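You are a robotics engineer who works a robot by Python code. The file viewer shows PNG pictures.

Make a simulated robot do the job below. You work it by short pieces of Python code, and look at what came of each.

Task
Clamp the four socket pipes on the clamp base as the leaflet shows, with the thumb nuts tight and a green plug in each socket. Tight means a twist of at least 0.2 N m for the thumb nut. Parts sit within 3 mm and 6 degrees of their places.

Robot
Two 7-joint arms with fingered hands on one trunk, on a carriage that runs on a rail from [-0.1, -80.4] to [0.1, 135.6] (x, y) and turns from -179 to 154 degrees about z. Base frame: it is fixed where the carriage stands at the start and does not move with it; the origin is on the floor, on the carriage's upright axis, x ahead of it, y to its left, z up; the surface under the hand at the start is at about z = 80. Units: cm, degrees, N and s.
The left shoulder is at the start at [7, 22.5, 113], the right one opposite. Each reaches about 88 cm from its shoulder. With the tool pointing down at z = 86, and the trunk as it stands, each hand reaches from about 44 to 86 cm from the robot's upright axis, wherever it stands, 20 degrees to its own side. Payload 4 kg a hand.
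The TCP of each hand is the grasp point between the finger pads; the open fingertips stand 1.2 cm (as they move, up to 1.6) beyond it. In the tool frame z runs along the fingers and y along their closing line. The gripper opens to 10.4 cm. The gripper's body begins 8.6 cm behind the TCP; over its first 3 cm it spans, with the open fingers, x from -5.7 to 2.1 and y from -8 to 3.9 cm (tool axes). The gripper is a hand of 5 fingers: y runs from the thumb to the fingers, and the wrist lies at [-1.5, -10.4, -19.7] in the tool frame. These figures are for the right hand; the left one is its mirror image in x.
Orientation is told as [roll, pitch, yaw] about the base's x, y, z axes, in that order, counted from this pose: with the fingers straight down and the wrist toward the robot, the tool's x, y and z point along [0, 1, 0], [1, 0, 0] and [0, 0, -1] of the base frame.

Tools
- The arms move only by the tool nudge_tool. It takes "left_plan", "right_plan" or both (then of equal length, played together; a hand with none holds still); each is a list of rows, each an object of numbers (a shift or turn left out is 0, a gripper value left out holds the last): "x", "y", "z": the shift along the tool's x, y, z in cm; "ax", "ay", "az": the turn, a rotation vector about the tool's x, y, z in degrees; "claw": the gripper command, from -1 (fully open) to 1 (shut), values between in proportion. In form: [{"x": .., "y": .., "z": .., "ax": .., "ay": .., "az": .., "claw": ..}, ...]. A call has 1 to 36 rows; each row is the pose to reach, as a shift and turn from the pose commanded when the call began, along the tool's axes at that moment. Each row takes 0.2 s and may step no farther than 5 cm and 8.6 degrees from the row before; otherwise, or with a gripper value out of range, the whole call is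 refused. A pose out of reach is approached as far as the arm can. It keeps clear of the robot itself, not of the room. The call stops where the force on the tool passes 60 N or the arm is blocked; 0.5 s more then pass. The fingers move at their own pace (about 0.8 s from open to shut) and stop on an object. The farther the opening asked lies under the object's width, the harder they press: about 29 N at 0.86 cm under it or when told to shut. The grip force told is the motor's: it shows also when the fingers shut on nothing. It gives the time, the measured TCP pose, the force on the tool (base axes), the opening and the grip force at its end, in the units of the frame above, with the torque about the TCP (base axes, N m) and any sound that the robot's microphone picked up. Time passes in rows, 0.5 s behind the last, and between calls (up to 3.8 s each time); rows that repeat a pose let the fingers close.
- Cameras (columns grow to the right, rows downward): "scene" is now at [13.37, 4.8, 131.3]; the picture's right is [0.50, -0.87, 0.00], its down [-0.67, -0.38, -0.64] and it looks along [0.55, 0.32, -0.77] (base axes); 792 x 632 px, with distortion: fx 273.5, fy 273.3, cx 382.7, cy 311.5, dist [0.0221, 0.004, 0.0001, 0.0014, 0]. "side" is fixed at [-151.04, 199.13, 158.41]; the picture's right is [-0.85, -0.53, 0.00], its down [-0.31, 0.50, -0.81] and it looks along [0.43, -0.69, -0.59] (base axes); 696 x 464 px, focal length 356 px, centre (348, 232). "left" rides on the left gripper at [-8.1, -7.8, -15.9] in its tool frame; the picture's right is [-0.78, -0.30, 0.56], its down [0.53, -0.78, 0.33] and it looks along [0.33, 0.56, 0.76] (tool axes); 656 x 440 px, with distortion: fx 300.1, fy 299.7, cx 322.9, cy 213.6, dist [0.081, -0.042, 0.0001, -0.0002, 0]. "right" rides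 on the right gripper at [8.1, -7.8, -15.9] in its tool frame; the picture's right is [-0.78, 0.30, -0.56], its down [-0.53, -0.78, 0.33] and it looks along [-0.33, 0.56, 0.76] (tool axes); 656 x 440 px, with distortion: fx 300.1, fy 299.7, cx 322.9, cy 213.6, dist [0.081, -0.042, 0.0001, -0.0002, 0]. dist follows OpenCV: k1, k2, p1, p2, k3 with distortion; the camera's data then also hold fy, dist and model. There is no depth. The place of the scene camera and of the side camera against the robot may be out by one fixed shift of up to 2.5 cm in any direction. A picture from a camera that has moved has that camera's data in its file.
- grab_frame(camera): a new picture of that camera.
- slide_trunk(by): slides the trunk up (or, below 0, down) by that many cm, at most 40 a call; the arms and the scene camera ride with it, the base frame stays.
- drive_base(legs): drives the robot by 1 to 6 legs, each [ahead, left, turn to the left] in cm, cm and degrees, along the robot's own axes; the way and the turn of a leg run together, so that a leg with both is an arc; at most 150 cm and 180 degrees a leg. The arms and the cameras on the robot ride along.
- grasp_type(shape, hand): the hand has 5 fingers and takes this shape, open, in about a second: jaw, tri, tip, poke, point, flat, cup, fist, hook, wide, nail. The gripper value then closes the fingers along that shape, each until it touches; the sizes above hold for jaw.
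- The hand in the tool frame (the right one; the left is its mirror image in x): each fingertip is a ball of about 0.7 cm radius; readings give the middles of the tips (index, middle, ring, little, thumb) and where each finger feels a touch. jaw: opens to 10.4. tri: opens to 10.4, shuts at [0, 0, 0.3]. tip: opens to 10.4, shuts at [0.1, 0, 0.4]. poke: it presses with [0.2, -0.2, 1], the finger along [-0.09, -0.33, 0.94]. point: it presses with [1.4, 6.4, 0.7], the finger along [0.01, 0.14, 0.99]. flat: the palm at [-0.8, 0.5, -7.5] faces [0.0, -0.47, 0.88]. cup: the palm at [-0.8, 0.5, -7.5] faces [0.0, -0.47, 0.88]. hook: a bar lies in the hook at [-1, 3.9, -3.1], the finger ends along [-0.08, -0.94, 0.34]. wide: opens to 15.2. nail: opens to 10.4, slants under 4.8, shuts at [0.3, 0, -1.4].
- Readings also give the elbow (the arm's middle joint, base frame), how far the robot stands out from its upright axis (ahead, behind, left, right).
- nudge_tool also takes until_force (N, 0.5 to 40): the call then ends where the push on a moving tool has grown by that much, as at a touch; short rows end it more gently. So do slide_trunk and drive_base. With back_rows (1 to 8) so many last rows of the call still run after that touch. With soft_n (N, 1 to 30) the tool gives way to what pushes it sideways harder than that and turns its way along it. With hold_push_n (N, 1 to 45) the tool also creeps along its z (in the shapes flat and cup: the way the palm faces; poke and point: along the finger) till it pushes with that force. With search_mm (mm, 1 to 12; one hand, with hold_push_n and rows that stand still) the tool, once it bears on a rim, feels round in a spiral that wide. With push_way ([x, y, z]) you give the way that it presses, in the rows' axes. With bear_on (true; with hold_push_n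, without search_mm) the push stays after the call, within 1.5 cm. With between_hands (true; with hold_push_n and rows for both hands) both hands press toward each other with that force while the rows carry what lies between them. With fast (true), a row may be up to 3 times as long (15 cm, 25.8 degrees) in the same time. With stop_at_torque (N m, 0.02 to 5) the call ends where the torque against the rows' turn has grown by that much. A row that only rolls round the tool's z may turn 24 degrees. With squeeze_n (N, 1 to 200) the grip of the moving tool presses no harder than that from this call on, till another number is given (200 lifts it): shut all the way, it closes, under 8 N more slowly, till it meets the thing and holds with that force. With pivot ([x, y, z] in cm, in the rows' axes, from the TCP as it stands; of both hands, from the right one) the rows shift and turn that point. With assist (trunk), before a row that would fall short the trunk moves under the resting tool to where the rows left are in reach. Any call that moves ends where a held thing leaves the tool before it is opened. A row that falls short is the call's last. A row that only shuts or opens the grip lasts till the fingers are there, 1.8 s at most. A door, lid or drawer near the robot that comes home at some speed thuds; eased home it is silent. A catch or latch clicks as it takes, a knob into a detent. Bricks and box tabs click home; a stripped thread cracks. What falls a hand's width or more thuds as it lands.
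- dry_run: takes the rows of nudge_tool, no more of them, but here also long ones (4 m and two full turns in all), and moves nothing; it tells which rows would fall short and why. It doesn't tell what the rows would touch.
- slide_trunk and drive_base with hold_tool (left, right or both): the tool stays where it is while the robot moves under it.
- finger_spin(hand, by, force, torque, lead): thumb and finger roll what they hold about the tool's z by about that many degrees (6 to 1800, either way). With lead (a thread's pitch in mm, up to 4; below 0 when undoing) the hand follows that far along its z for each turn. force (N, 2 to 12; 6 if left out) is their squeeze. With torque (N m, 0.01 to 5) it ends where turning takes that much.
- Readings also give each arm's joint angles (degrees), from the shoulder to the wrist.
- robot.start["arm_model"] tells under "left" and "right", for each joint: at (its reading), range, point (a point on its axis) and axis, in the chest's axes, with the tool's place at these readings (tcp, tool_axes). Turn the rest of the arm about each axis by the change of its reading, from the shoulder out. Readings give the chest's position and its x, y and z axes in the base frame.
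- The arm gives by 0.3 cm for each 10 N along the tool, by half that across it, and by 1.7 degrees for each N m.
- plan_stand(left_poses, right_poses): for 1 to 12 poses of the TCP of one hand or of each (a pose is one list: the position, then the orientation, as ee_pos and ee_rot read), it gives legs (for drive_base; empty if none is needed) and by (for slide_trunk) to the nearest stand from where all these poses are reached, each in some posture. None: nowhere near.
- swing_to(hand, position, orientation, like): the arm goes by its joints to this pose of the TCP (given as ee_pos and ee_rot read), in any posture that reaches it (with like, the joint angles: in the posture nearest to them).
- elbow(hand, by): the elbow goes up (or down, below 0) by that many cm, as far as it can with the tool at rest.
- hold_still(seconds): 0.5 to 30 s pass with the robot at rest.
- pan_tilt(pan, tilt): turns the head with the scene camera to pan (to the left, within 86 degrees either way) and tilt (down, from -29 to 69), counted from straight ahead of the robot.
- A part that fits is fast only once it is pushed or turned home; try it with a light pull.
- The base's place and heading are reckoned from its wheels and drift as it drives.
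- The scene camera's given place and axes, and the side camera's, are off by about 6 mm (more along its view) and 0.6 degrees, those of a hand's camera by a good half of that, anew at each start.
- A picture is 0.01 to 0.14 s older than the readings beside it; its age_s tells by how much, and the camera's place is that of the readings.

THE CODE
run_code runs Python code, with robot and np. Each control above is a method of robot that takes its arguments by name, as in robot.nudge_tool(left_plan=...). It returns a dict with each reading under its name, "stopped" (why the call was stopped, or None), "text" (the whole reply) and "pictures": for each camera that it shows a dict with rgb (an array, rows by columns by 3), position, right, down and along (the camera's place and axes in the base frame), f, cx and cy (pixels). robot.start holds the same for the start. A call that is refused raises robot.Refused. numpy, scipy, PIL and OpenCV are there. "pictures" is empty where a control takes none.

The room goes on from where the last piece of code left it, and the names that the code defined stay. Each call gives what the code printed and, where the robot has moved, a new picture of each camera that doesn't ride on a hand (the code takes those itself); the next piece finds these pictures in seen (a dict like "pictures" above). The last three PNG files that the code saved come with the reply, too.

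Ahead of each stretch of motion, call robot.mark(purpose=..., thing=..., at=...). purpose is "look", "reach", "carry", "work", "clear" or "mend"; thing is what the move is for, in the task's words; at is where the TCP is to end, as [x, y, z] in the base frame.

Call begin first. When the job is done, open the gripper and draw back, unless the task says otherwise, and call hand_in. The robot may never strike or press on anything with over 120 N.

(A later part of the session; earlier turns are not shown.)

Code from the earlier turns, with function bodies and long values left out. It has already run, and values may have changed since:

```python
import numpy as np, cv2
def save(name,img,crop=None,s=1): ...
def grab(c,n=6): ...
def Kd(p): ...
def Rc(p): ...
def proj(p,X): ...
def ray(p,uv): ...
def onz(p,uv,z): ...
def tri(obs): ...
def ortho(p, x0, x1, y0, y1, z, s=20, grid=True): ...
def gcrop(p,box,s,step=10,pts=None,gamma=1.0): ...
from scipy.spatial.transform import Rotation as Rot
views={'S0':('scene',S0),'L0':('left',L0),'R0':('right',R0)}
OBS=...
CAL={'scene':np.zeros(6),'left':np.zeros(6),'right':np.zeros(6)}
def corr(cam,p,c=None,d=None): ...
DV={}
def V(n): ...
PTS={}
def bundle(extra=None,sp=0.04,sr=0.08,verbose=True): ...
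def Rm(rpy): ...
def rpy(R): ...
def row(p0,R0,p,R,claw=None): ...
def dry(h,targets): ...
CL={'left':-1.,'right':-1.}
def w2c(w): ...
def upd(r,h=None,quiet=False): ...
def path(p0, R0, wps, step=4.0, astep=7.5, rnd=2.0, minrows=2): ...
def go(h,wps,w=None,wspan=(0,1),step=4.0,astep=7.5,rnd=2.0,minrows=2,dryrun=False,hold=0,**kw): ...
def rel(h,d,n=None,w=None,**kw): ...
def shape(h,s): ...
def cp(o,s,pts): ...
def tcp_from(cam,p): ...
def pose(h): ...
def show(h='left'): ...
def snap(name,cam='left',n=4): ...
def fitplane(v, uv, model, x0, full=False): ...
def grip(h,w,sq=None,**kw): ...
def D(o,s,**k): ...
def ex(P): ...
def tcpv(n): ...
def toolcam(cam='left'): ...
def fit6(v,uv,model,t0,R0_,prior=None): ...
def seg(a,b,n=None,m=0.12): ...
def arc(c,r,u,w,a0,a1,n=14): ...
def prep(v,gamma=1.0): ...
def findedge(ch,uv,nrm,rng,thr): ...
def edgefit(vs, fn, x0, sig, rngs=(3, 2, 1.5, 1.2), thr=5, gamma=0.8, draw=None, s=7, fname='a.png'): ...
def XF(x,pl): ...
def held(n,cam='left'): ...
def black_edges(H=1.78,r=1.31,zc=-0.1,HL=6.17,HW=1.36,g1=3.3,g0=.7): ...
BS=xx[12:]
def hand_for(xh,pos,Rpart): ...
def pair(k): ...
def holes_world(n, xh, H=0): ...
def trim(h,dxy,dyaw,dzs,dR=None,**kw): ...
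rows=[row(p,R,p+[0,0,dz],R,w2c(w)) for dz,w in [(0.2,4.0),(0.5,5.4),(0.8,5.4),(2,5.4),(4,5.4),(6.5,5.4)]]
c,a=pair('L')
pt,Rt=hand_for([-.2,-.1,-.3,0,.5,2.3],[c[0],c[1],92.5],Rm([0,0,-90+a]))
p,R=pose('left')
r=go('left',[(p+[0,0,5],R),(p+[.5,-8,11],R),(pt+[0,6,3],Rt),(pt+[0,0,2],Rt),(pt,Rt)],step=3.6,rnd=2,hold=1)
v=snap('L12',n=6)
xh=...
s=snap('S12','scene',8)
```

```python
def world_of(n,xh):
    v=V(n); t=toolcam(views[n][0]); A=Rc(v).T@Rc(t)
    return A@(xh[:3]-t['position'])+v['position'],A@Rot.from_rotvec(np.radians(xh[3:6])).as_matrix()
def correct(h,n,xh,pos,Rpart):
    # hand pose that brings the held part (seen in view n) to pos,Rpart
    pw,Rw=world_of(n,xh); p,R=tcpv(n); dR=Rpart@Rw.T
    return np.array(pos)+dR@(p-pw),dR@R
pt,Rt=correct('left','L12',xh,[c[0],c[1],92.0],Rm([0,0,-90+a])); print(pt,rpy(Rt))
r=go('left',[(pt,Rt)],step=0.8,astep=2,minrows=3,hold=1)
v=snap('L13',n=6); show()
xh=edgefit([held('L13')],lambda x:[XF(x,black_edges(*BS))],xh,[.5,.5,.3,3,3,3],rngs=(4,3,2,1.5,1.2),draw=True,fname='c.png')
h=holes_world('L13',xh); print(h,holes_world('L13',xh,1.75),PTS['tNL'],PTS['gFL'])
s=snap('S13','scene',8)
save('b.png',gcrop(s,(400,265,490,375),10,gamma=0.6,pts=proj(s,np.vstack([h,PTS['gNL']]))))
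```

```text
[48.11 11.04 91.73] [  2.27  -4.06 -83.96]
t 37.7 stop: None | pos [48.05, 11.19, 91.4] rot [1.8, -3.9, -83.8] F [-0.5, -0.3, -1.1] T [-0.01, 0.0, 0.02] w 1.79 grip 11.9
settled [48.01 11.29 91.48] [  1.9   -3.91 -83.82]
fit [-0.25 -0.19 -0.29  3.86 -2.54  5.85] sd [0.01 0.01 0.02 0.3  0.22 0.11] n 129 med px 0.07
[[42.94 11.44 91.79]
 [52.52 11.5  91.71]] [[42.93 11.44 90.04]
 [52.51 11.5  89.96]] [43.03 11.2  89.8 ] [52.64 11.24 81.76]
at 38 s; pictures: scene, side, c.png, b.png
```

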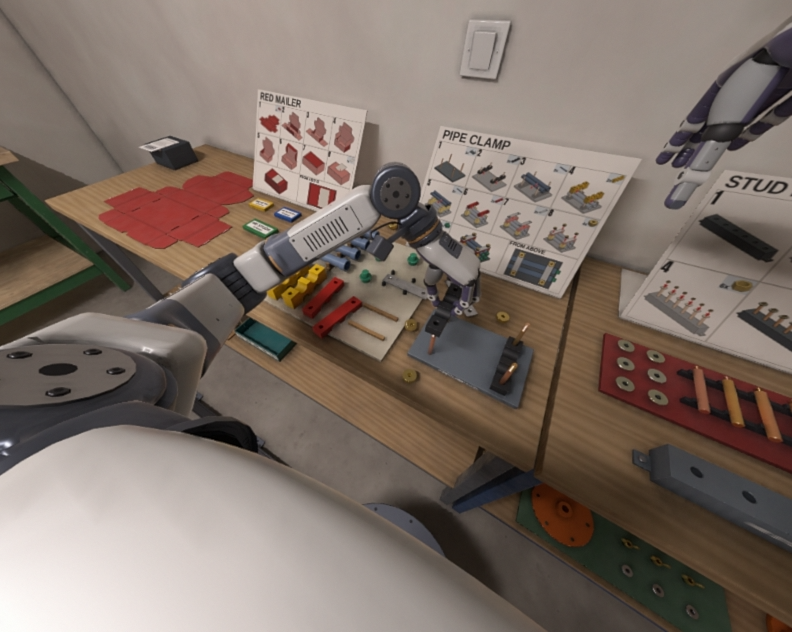

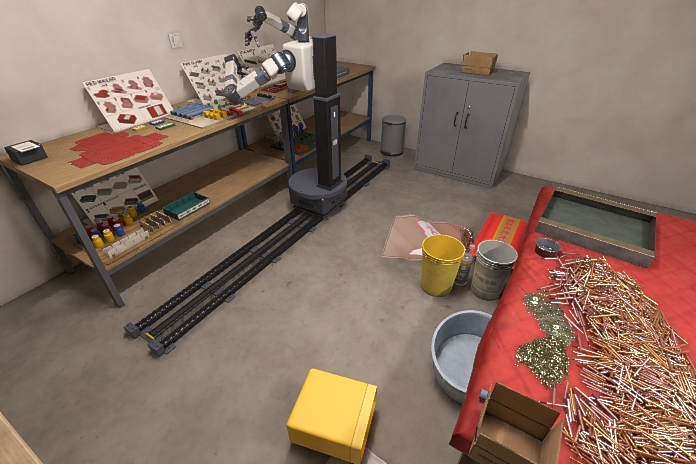

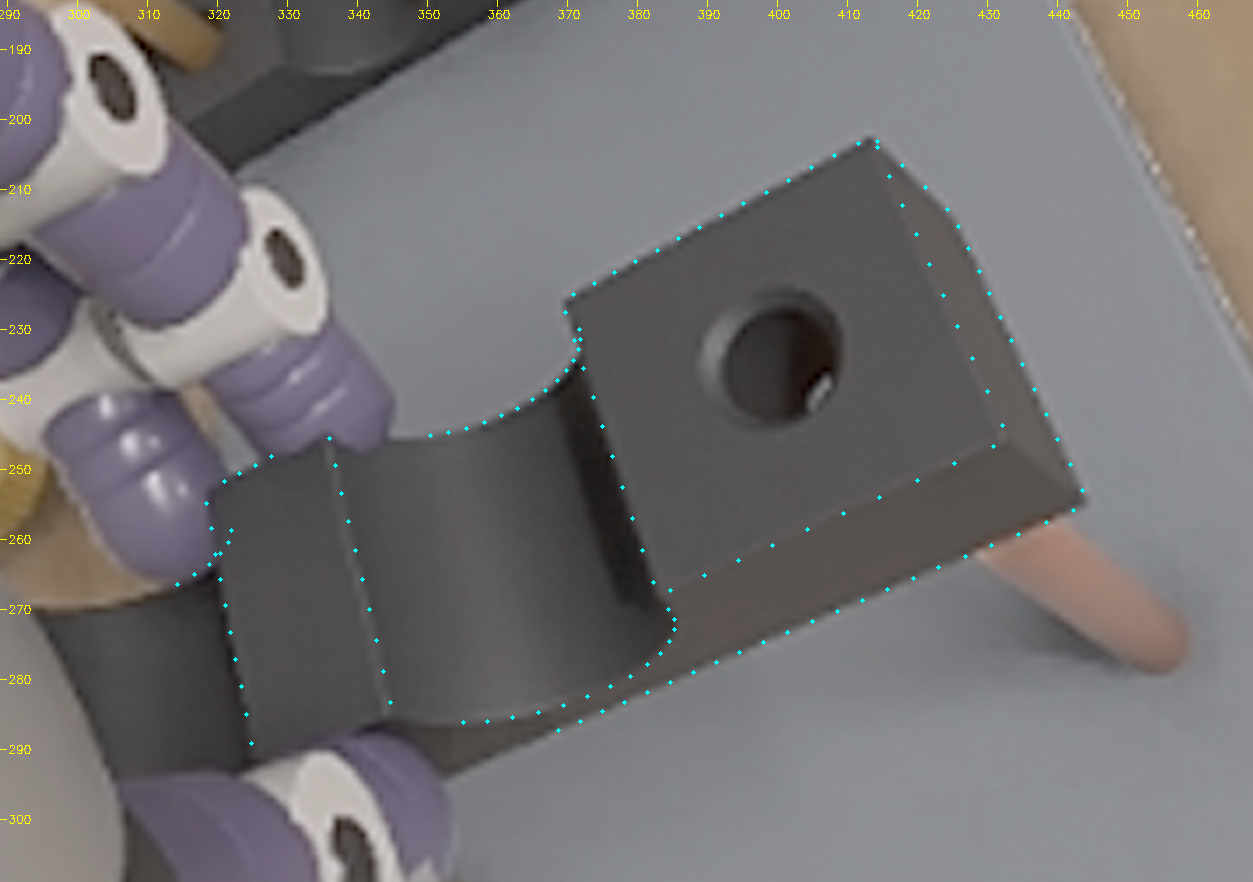

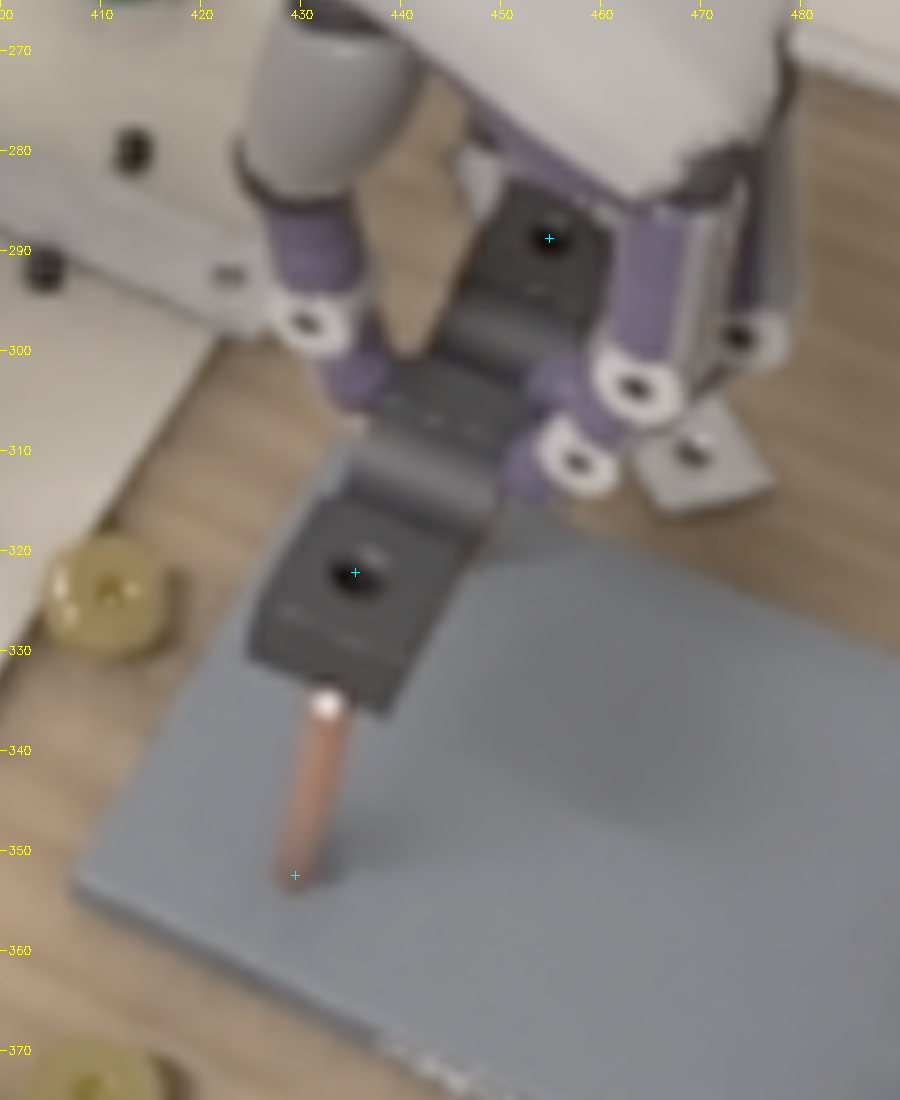

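```python
def cyl(v,a,b,r,n=12,sides=(1,-1)):
    a=np.array(a,float);b=np.array(b,float);d=(b-a)/np.linalg.norm(b-a)
    e=np.array(v['position'])-a; e-=d*(e@d); L=np.linalg.norm(e); e/=L; w=np.cross(d,e)
    out=[]
    for s in sides:
        o=r*(r/L*e+s*np.sqrt(1-(r/L)**2)*w); out.append(a+o+(b-a)*np.linspace(0,1,n)[:,None])
    return out
print(onz(V('L13'),[(454.1,274.4)],81.75),PTS['gNL'])
r=trim('left',[.09,-.24],0,[0,0,-.2,-.5,-.9,-1.4,-2,-2.8,-3.6,-4.4,-5.1,-5.5],until_force=8)
print(r['left_fingertips'],r.get('left_touch'))
v=snap('L14'); s=snap('S14','scene')
save('a.png',gcrop(v,(270,150,480,320),5,gamma=0.6))
save('b.png',gcrop(s,(400,265,490,375),8,gamma=0.6))
```

```text
[[42.93 11.34 81.75]] [43.01 11.19 81.75]
t 41.0 stop: None | pos [48.24, 11.08, 85.94] rot [2.3, -4.1, -83.9] F [-4.6, 1.5, 2.8] T [0.0, 0.07, -0.01] w 1.78 grip 12.4
[[-0.96, 1.49, 0.48], [0.82, 1.4, 0.38], [2.48, -0.35, -6.59], [3.73, -0.65, -6.99], [0.03, -2.17, 0.36]] [[-0.91, 1.1, 0.54], [0.51, 1.18, 1.06], None, None, [-0.1, -1.63, 0.32]]
at 41 s; pictures: scene, side, a.png, b.png
```

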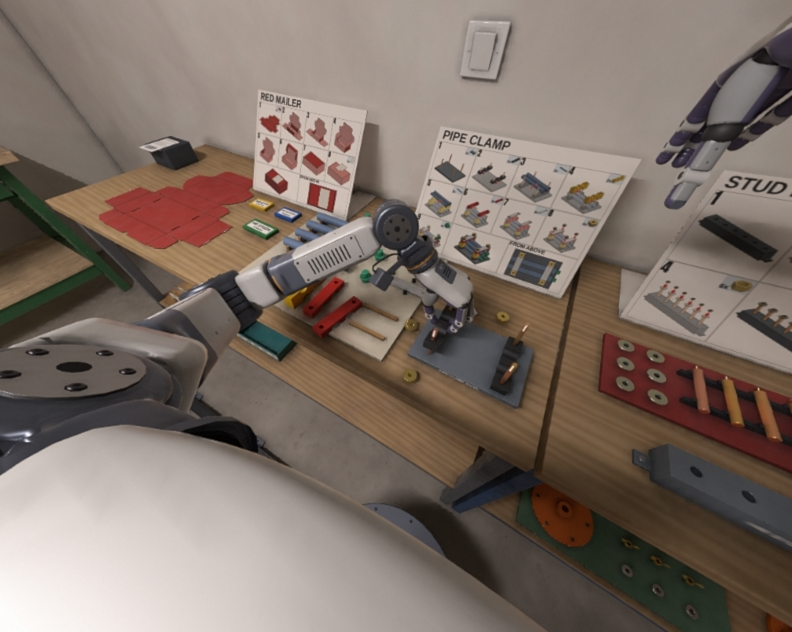

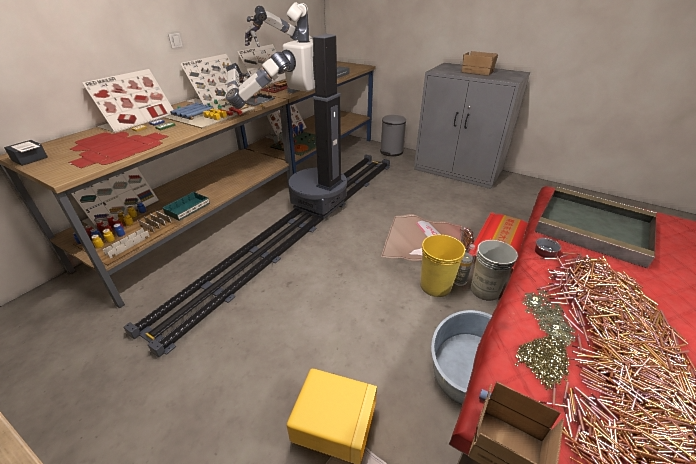

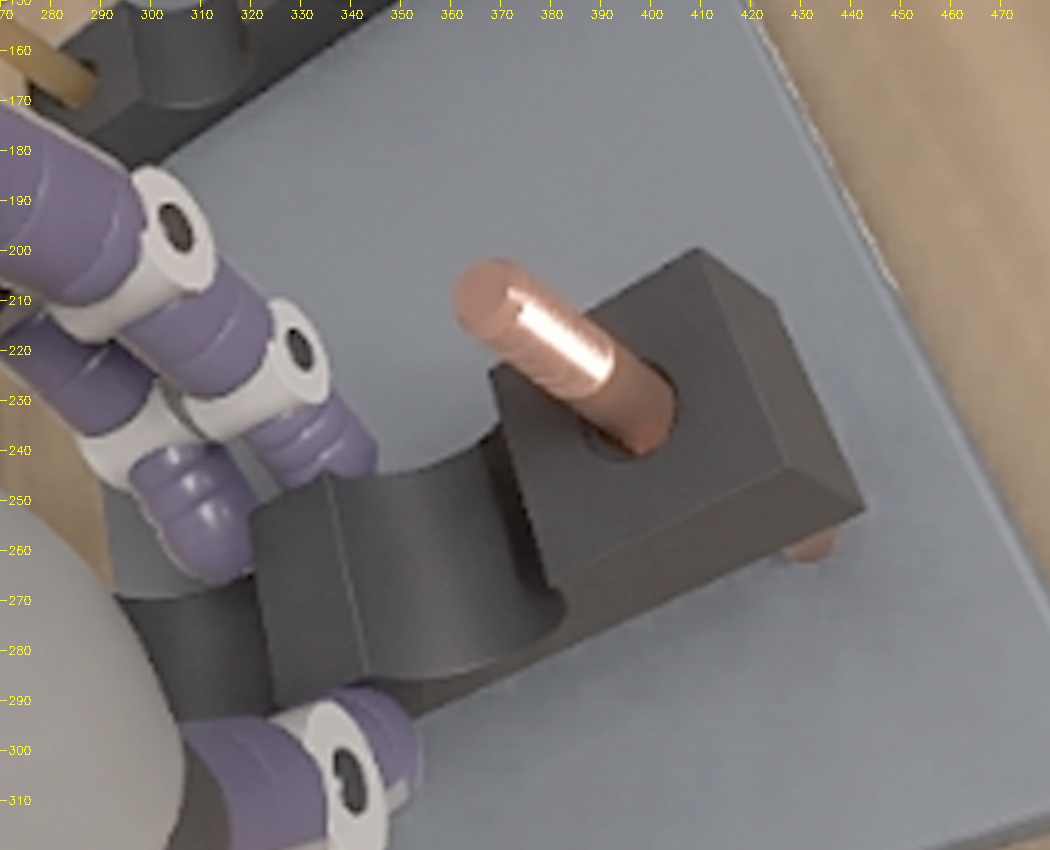

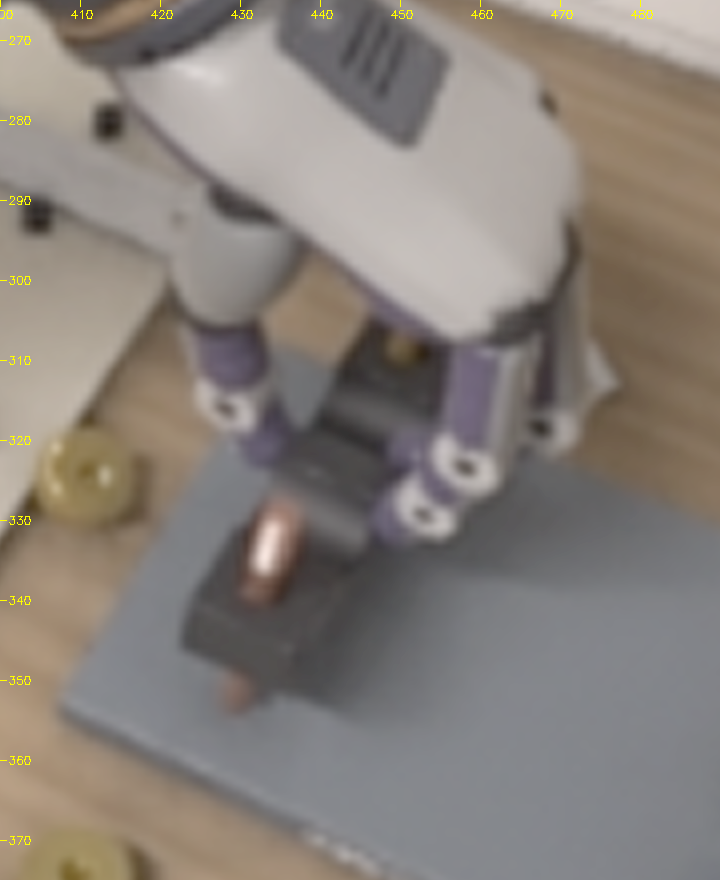

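```python
robot.mark(purpose='clear',thing='black saddle',at=[48.2,11.1,93])
p,R=pose('left')
rows=[row(p,R,p+[-.1,.05,dz],R,w2c(w)) for dz,w in [(0,3.6),(0.2,5.0),(0.6,5.0),(2,5.0),(4.2,5.0),(6.5,5.0)]]
r=upd(robot.nudge_tool(left_plan=rows),'left'); CL['left']=w2c(5.0)
v=snap('L15')
save('a.png',gcrop(v,(270,100,560,380),4.5,gamma=0.6,pts=proj(v,[PTS['tNL'],PTS['bNL'],PTS['tNR']])))
save('b.png',np.vstack([ortho(V('L0'),51,74,37,66,83.2,30,grid=2),ortho(V('L1'),51,74,37,66,83.2,30,grid=2)]))
def leaf(v,u0,u1,w0,w1,s):
    # leaflet plane: u to the right (cm), w up from the bottom-left nut of FROM ABOVE
    o=PTS['aBL']; eu=PTS['aBR']-o; eu/=np.linalg.norm(eu); ew=PTS['aTL']-o; ew-=eu*(ew@eu); ew/=np.linalg.norm(ew)
    U,W=np.meshgrid(u0+np.arange(int((u1-u0)*s))/s,w1-np.arange(int((w1-w0)*s))/s)
    uv=proj(v,o+U.reshape(-1,1)*eu+W.reshape(-1,1)*ew).reshape(*U.shape,2).astype(np.float32)
    return cv2.remap(v['rgb'],uv[...,0],uv[...,1],cv2.INTER_CUBIC)
save('c.png',np.vstack([leaf(V(n),-18,11,-2,7,50) for n in ['L0','R0','S0']]))
```

```text
t 42.7 stop: None | pos [48.15, 11.08, 92.29] rot [2.4, -4.1, -83.8] F [0.5, 0.1, 0.2] T [0.03, -0.01, 0.01] w 4.99 grip 0.1
at 43 s; pictures: scene, side, a.png, b.png, c.png
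```

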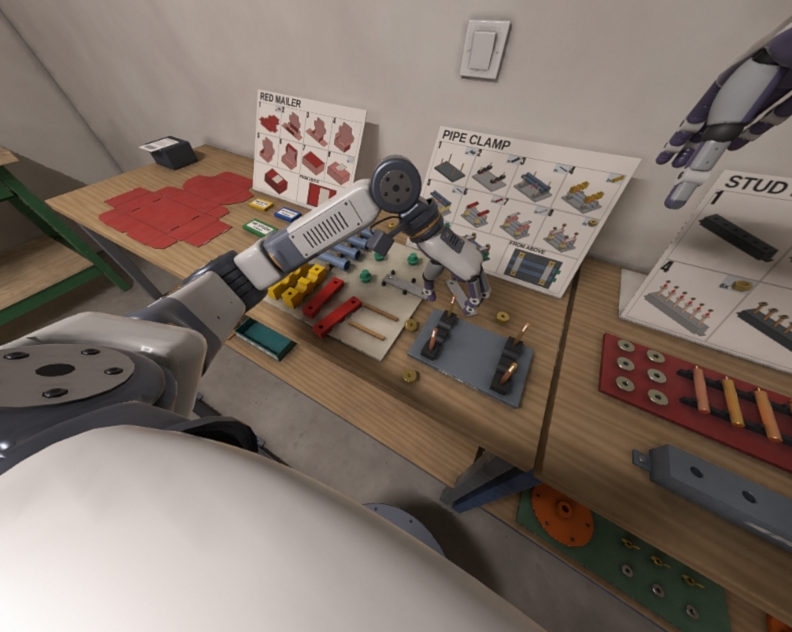

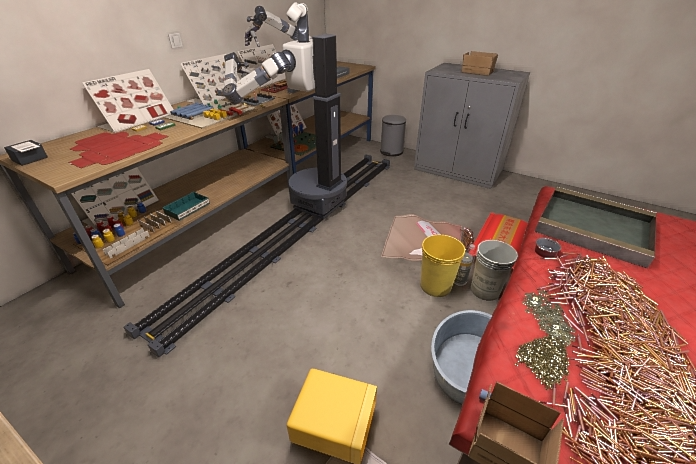

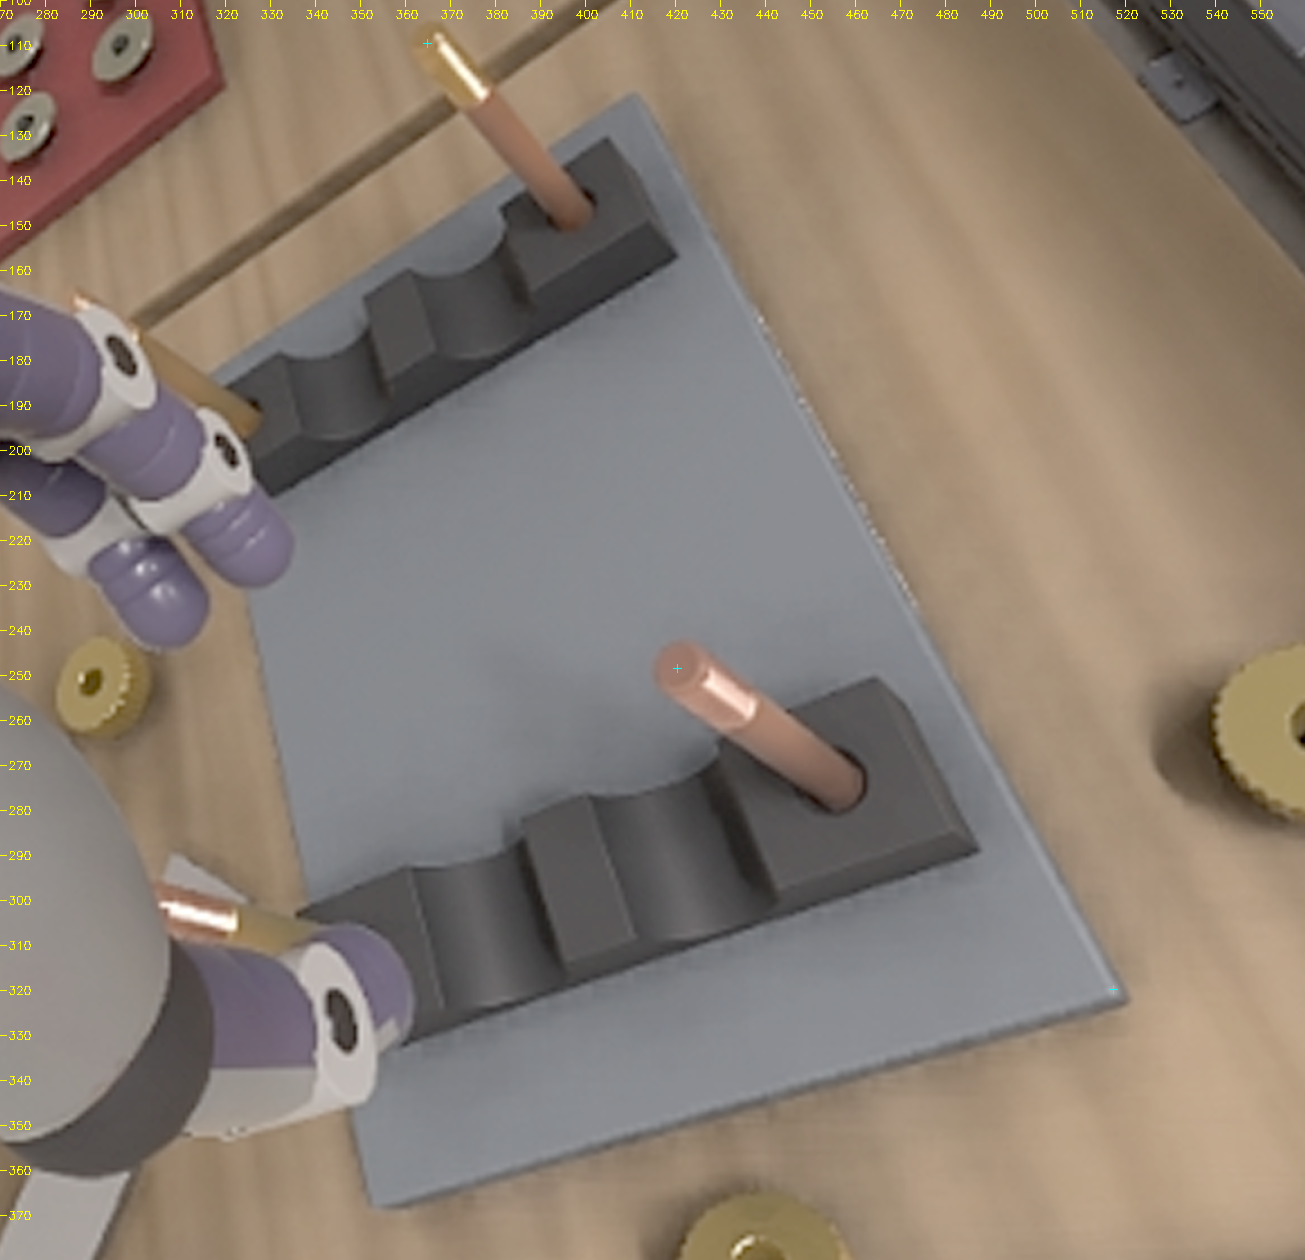

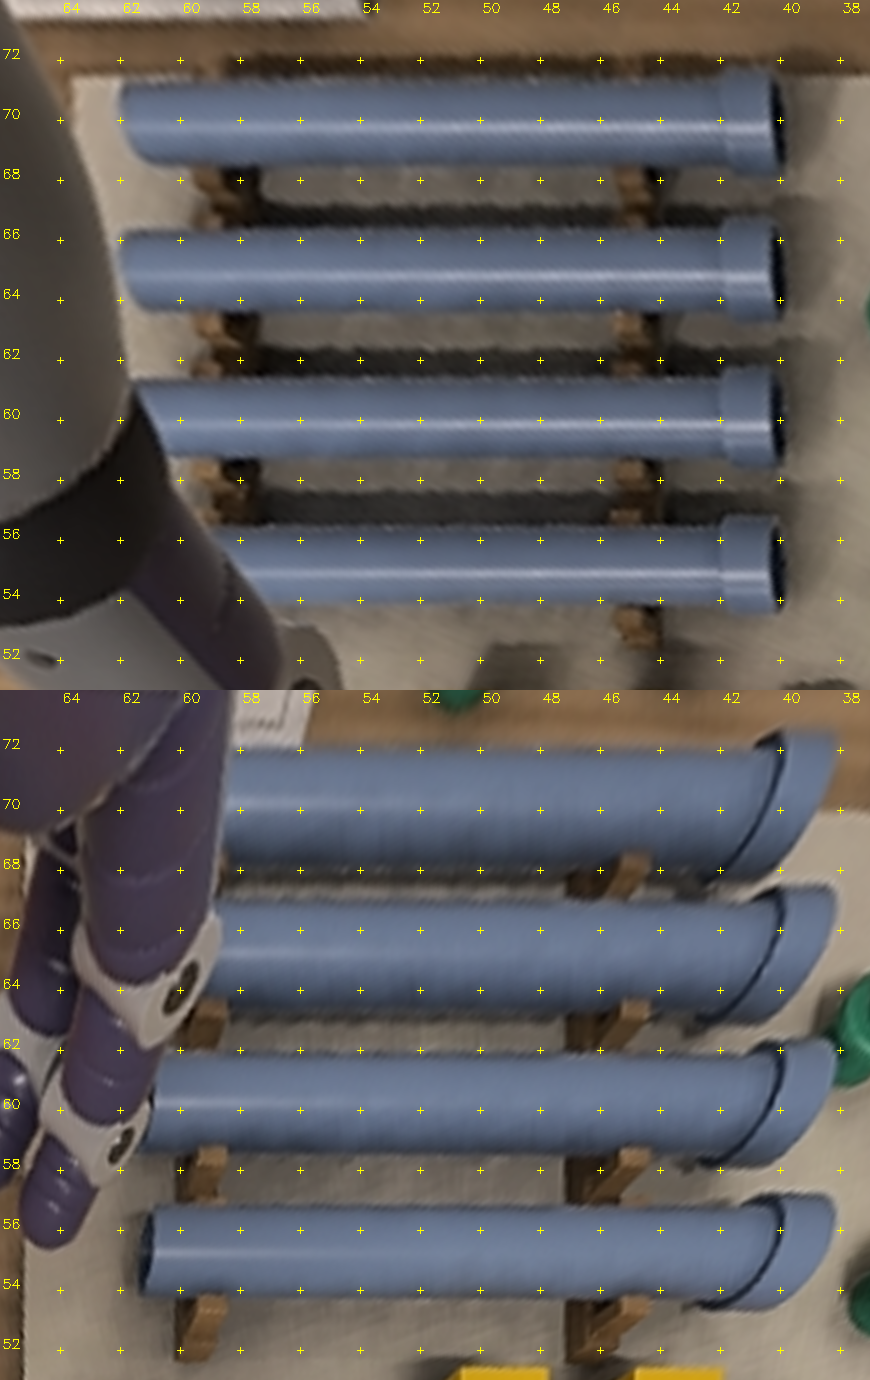

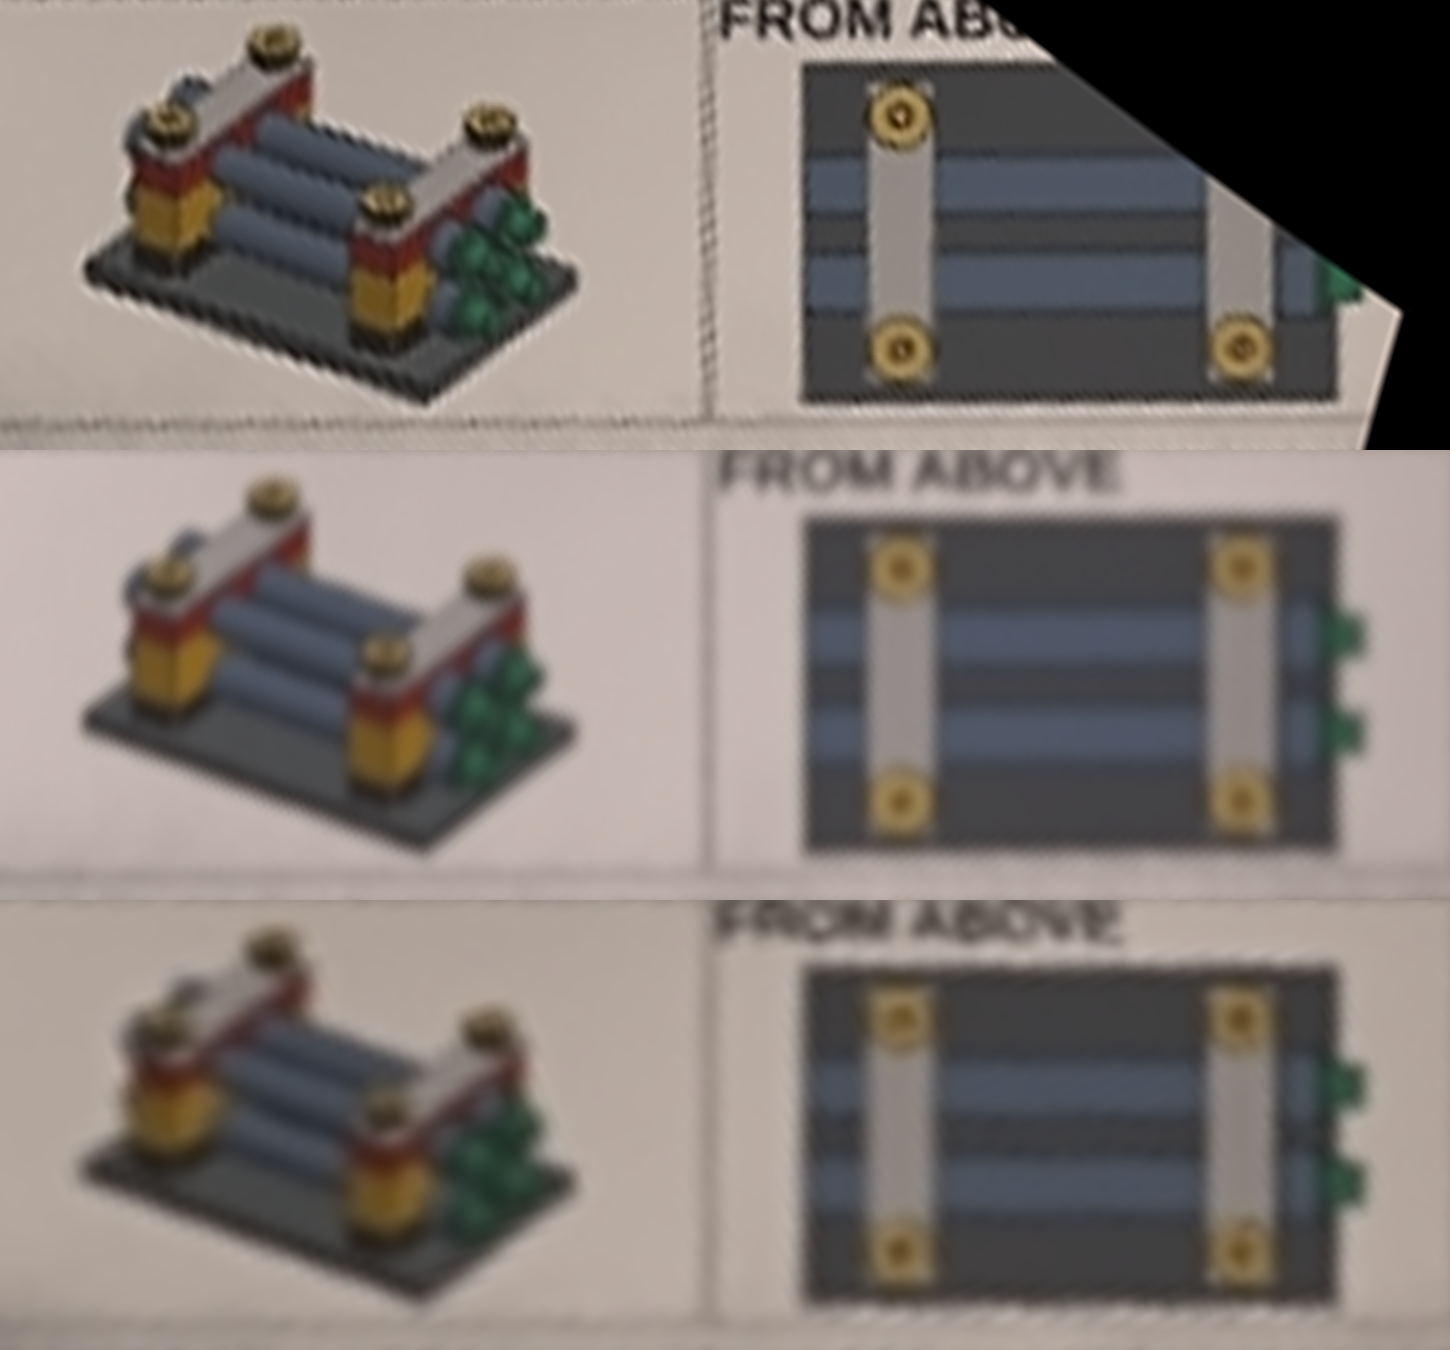

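```python
OBS['L15']=D((270,100),4.5,tNL=(677,665),tNR=(431,39),bNR=(635,92),bNL=(1118,988),bFL=(372,1203),nutB=(91,681))
bundle(ex,sp=0.08,sr=0.12,verbose=False); print(CAL,{k:PTS[k] for k in ['bNR','bFR','bNL','bFL','tNR','tFR','tNL','gNL','gFL','nutB']})
X_,Y_,Z_=np.eye(3)
def rim(v,c,r,ax,side,n=10,span=70):
    # part of a circle round axis ax: side=+1 the half facing the camera, -1 the far half
    ax=np.array(ax,float); e=np.array(v['position'])-c; e-=ax*(e@ax); e/=np.linalg.norm(e); w=np.cross(ax,e)
    return arc(c,r,side*e,w,-span,span,n)
vs=[V('L0'),V('L1'),V('L3')]
def pipes_fn(x):
    z,rp,rs,ye,ys,yt=x[4:10]; out=[]
    for j,v in enumerate(vs):
        pl=[]
        for i in range(4):
            X=x[i]
            pl+=cyl(v,(X,47.5,z),(X,55,z),rp,8)
            if j<2: pl+=cyl(v,(X,ye+.3,z),(X,ys-.3,z),rs,3)+[rim(v,np.array([X,ye,z]),rs,Y_,1)]
            if j==1: pl+=[rim(v,np.array([X,ys,z]),rs,Y_,1)]
            if j==2 or (j==0 and i>1) or (j==1 and i==0): pl+=[rim(v,np.array([X,yt,z]),rp,Y_,1)]
            if j==2: pl+=[rim(v,np.array([X,yt,z]),rp,Y_,-1,span=40)]
        out.append(pl)
    return out
xp=edgefit(vs,pipes_fn,[55.0,60,65,70,83.4,1.25,1.55,40.1,41.7,61.2],[.3]*4+[.3,.1,.1,.3,.3,.3],draw=True,s=3.2)
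```

```text
{'scene': array([-0.48, -0.27, -1.3 , -0.13,  0.37,  0.39]), 'left': array([-0.15,  0.13,  0.14, -0.03, -0.05,  0.04]), 'right': array([ 0.29, -0.01,  0.07,  0.07, -0.12,  0.27])} {'bNR': array([40.8 , -6.61, 81.7 ]), 'bFR': array([54.61, -6.66, 81.73]), 'bNL': array([40.81, 15.18, 81.7 ]), 'bFL': array([54.64, 15.16, 81.71]), 'tNR': array([42.97, -2.77, 89.79]), 'tFR': array([52.52, -2.72, 89.73]), 'tNL': array([43.04, 11.19, 89.79]), 'gNL': array([43.02, 11.18, 81.71]), 'gFL': array([52.65, 11.25, 81.72]), 'nutB': array([60.1 ,  0.99, 81.79])}
fit [55.13 60.01 64.91 69.81 83.29  1.24  1.58 40.   41.54 61.22] sd [0.01 0.01 0.01 0.02 0.01 0.01 0.01 0.01 0.01 0.01] n 423 med px 0.18
at 43 s; pictures: a.png
```

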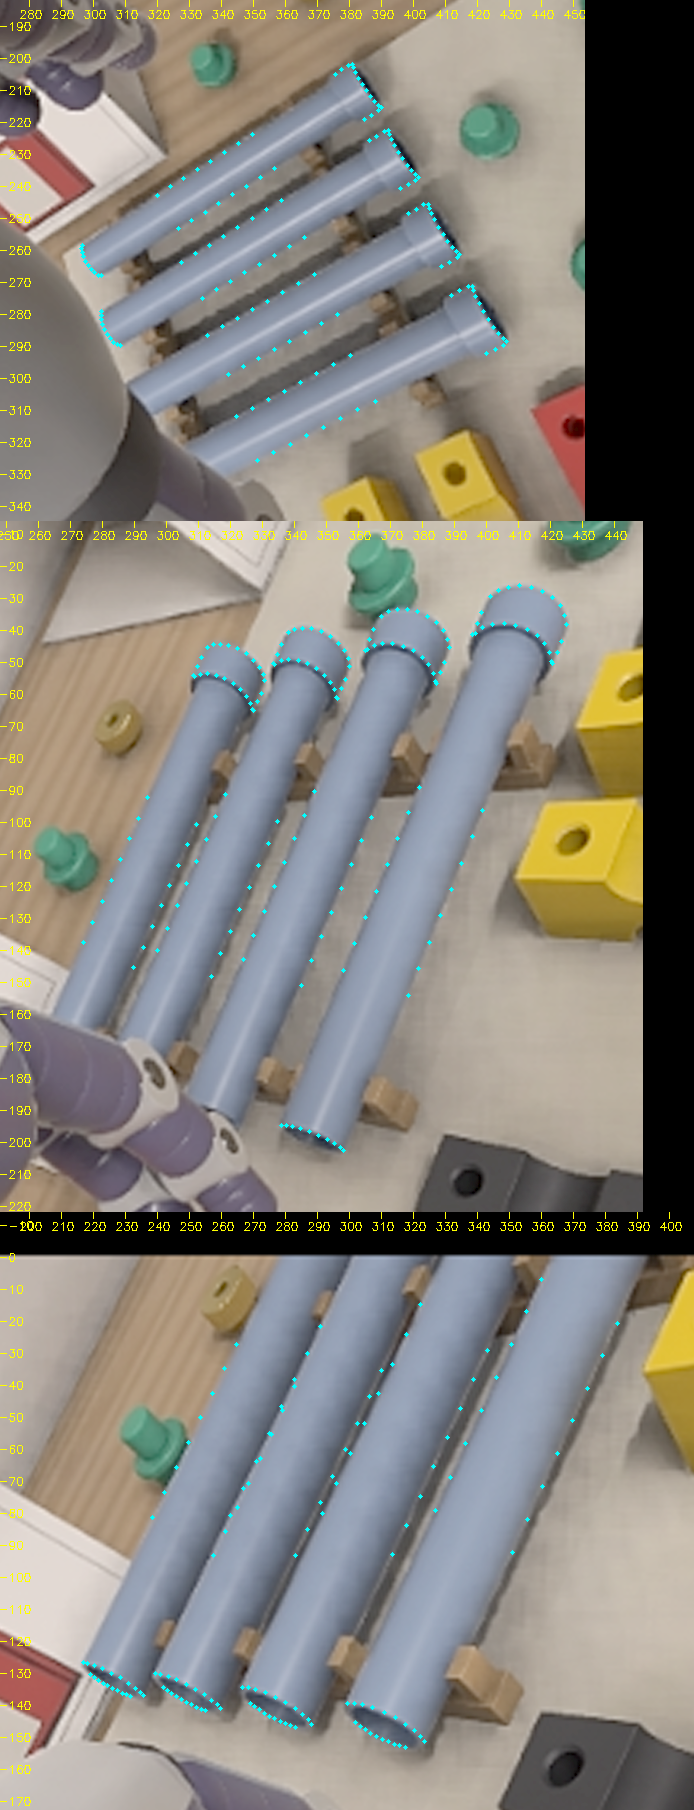

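```python
def jt(ln,luv,sn,suv):
    X,e=tri([(V(ln),luv),(V(sn),suv)]); p,R=tcpv(ln); return R.T@(X-p),e
for nm,l,s_ in [('iDIP',(401,470),(735,560)),('iPIP',(232,293),(860,495)),('tIP',(481,1090),(393,363)),('itip',(445,628),(645,548))]:
    print(nm,jt('L7',cp((270,150),7,[l])[0],'S7',cp((470,290),10,[s_])[0]))
for nm,l,s_ in [('iDIP',(475,393),(762,480)),('iPIP',(383,311),(740,385)),('tIP',(590,940),(343,505))]:
    print('open 5.4',nm,jt('L2',cp((200,100),4,[l])[0],'S2',cp((190,205),12,[s_])[0]))
for t in [[55.13,50.2,83.7,0,8,0],[69.8,50.2,83.7,0,8,0],[45.8,4,83.9,0,0,0],[45.8,4,97,0,0,0],[49.8,4,83.9,0,-10,0],[49.8,4,97,0,-10,0]]:
    print(t,dry('left',[t]))
```

```text
iDIP (array([-1.63,  2.48, -1.1 ]), [0.04, 0.04])
iPIP (array([-1.83,  3.22, -3.53]), [0.05, 0.05])
tIP (array([-0.69, -3.05, -1.76]), [0.04, 0.04])
itip (array([-0.98,  1.52,  0.03]), [0.03, 0.03])
open 5.4 iDIP (array([-1.59,  4.12, -1.25]), [0.01, 0.01])
open 5.4 iPIP (array([-1.69,  4.47, -3.73]), [0.05, 0.05])
open 5.4 tIP (array([-0.63, -4.43, -1.86]), [0.05, 0.05])
[55.13, 50.2, 83.7, 0, 8, 0] every row is in reach
left fingertips at the last pose, as now bent (base frame): [[58.2, 49.2, 82.7], [58.2, 50.9, 82.7], [55.2, 52.6, 89.2], [55.2, 53.7, 89.9], [51.7, 50.1, 83.7]]
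[69.8, 50.2, 83.7, 0, 8, 0] every row is in reach
left fingertips at the last pose, as now bent (base frame): [[72.8, 49.3, 82.6], [72.8, 51.0, 82.6], [69.8, 52.7, 89.1], [69.8, 53.8, 89.8], [66.4, 50.2, 83.6]]
[45.8, 4, 83.9, 0, 0, 0] every row is in reach
left fingertips at the last pose, as now bent (base frame): [[49.1, 3.0, 83.3], [49.1, 4.7, 83.3], [45.2, 6.4, 89.4], [45.1, 7.5, 90.1], [42.6, 3.9, 83.5]]
[45.8, 4, 97, 0, 0, 0] every row is in reach
left fingertips at the last pose, as now bent (base frame): [[49.1, 3.0, 96.4], [49.1, 4.7, 96.4], [45.3, 6.4, 102.5], [45.2, 7.5, 103.2], [42.6, 3.9, 96.6]]
[49.8, 4, 83.9, 0, -10, 0] every row is in reach
left fingertips at the last pose, as now bent (base frame): [[53.1, 3.0, 83.9], [53.1, 4.7, 83.9], [48.2, 6.4, 89.1], [48.0, 7.5, 89.8], [46.7, 3.9, 82.9]]
[49.8, 4, 97, 0, -10, 0] every row is in reach
left fingertips at the last pose, as now bent (base frame): [[53.2, 3.0, 97.0], [53.2, 4.7, 97.0], [48.3, 6.4, 102.2], [48.1, 7.5, 102.9], [46.7, 3.9, 96.0]]
at 43 s; pictures: scene, side
```

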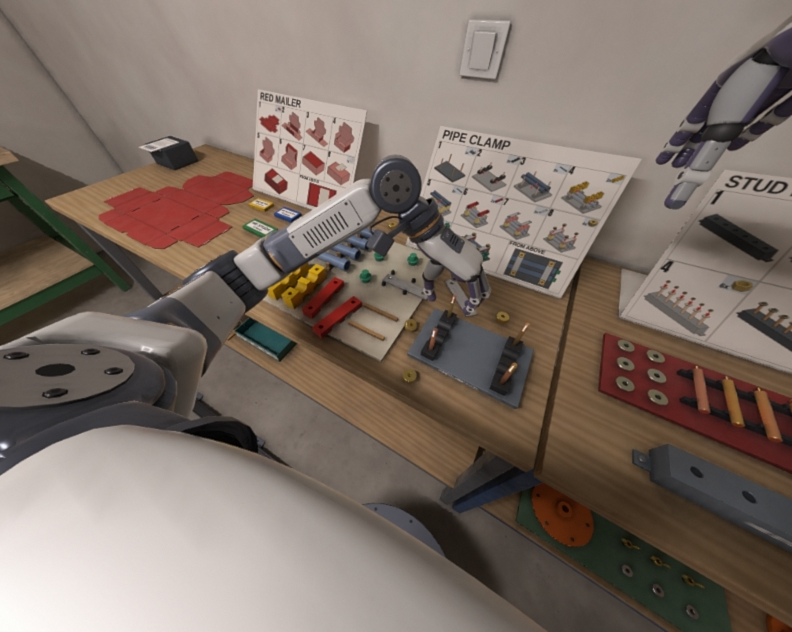

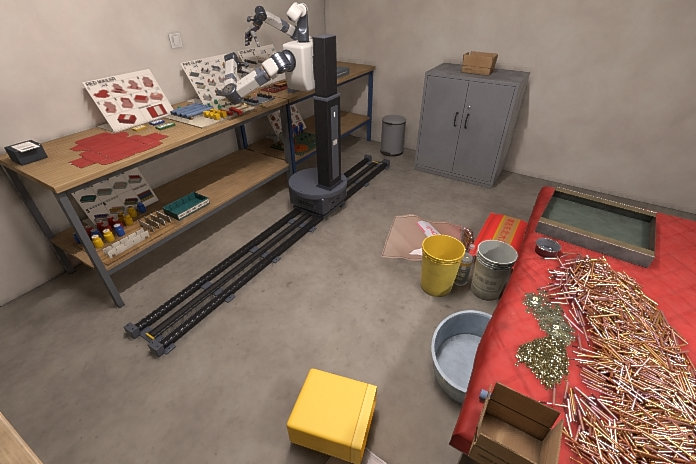

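```python
robot.mark(purpose='reach',thing='socket pipe',at=[55.13,50.3,83.6])
p,R=pose('left')
r=go('left',[(p+[0,2,3],R),[54,42,94,0,0,-8],[55.13,50.3,90,0,0,0],[55.13,50.3,87,0,0,0]],w=3.5,wspan=(.2,.7),rnd=2,hold=1)
v=snap('L16'); show(); print(r['left_fingertips'],r['left_joint angles'])
def pipe_edges(v,x,rp=1.245,rs=1.58,body=(-8,-2.5),far=None):
    # x: centre of the shoulder (3), direction of the axis as two angles; axis runs along +a toward the tail
    return None
def rack_fn(v,idx):
    def fn(x):
        X,z,ys,dx=x; pl=[]
        for i in idx:
            Xi=X+(xp[i]-xp[idx[0]])
            pl+=cyl(v,(Xi+dx,ys+.5,z),(Xi,ys+6,z),1.245,10)+cyl(v,(Xi+dx,ys-1.3,z),(Xi+dx,ys-.2,z),1.58,3)+[rim(v,np.array([Xi+dx,ys-1.54,z]),1.58,Y_,1)]
        return [pl]
    return fn
xr=edgefit([v],rack_fn(v,[0,1,2]),[xp[0],83.29,41.54,0],[.3,.05,.3,.05],draw=(250,90,520,340),s=5)
```

```text
t 46.3 stop: None | pos [54.98, 50.31, 87.12] rot [0.3, 0.4, 0.3] F [0.7, -0.7, -1.5] T [0.0, 0.0, -0.01] w 3.55 grip 0.1
settled [55.   50.18 87.04] [0.16 0.3  0.22]
[[-0.9, 2.41, 0.38], [0.92, 2.48, 0.41], [2.55, -0.73, -5.46], [3.62, -0.75, -6.13], [-0.01, -2.55, 0.3]] [25.9, 75.1, -24.0, 93.9, 69.5, -57.5, 12.0]
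fit [55.08 83.37 41.71 -0.02] sd [0.02 0.04 0.01 0.01] n 105 med px 0.28
at 46 s; pictures: scene, side, a.png
```

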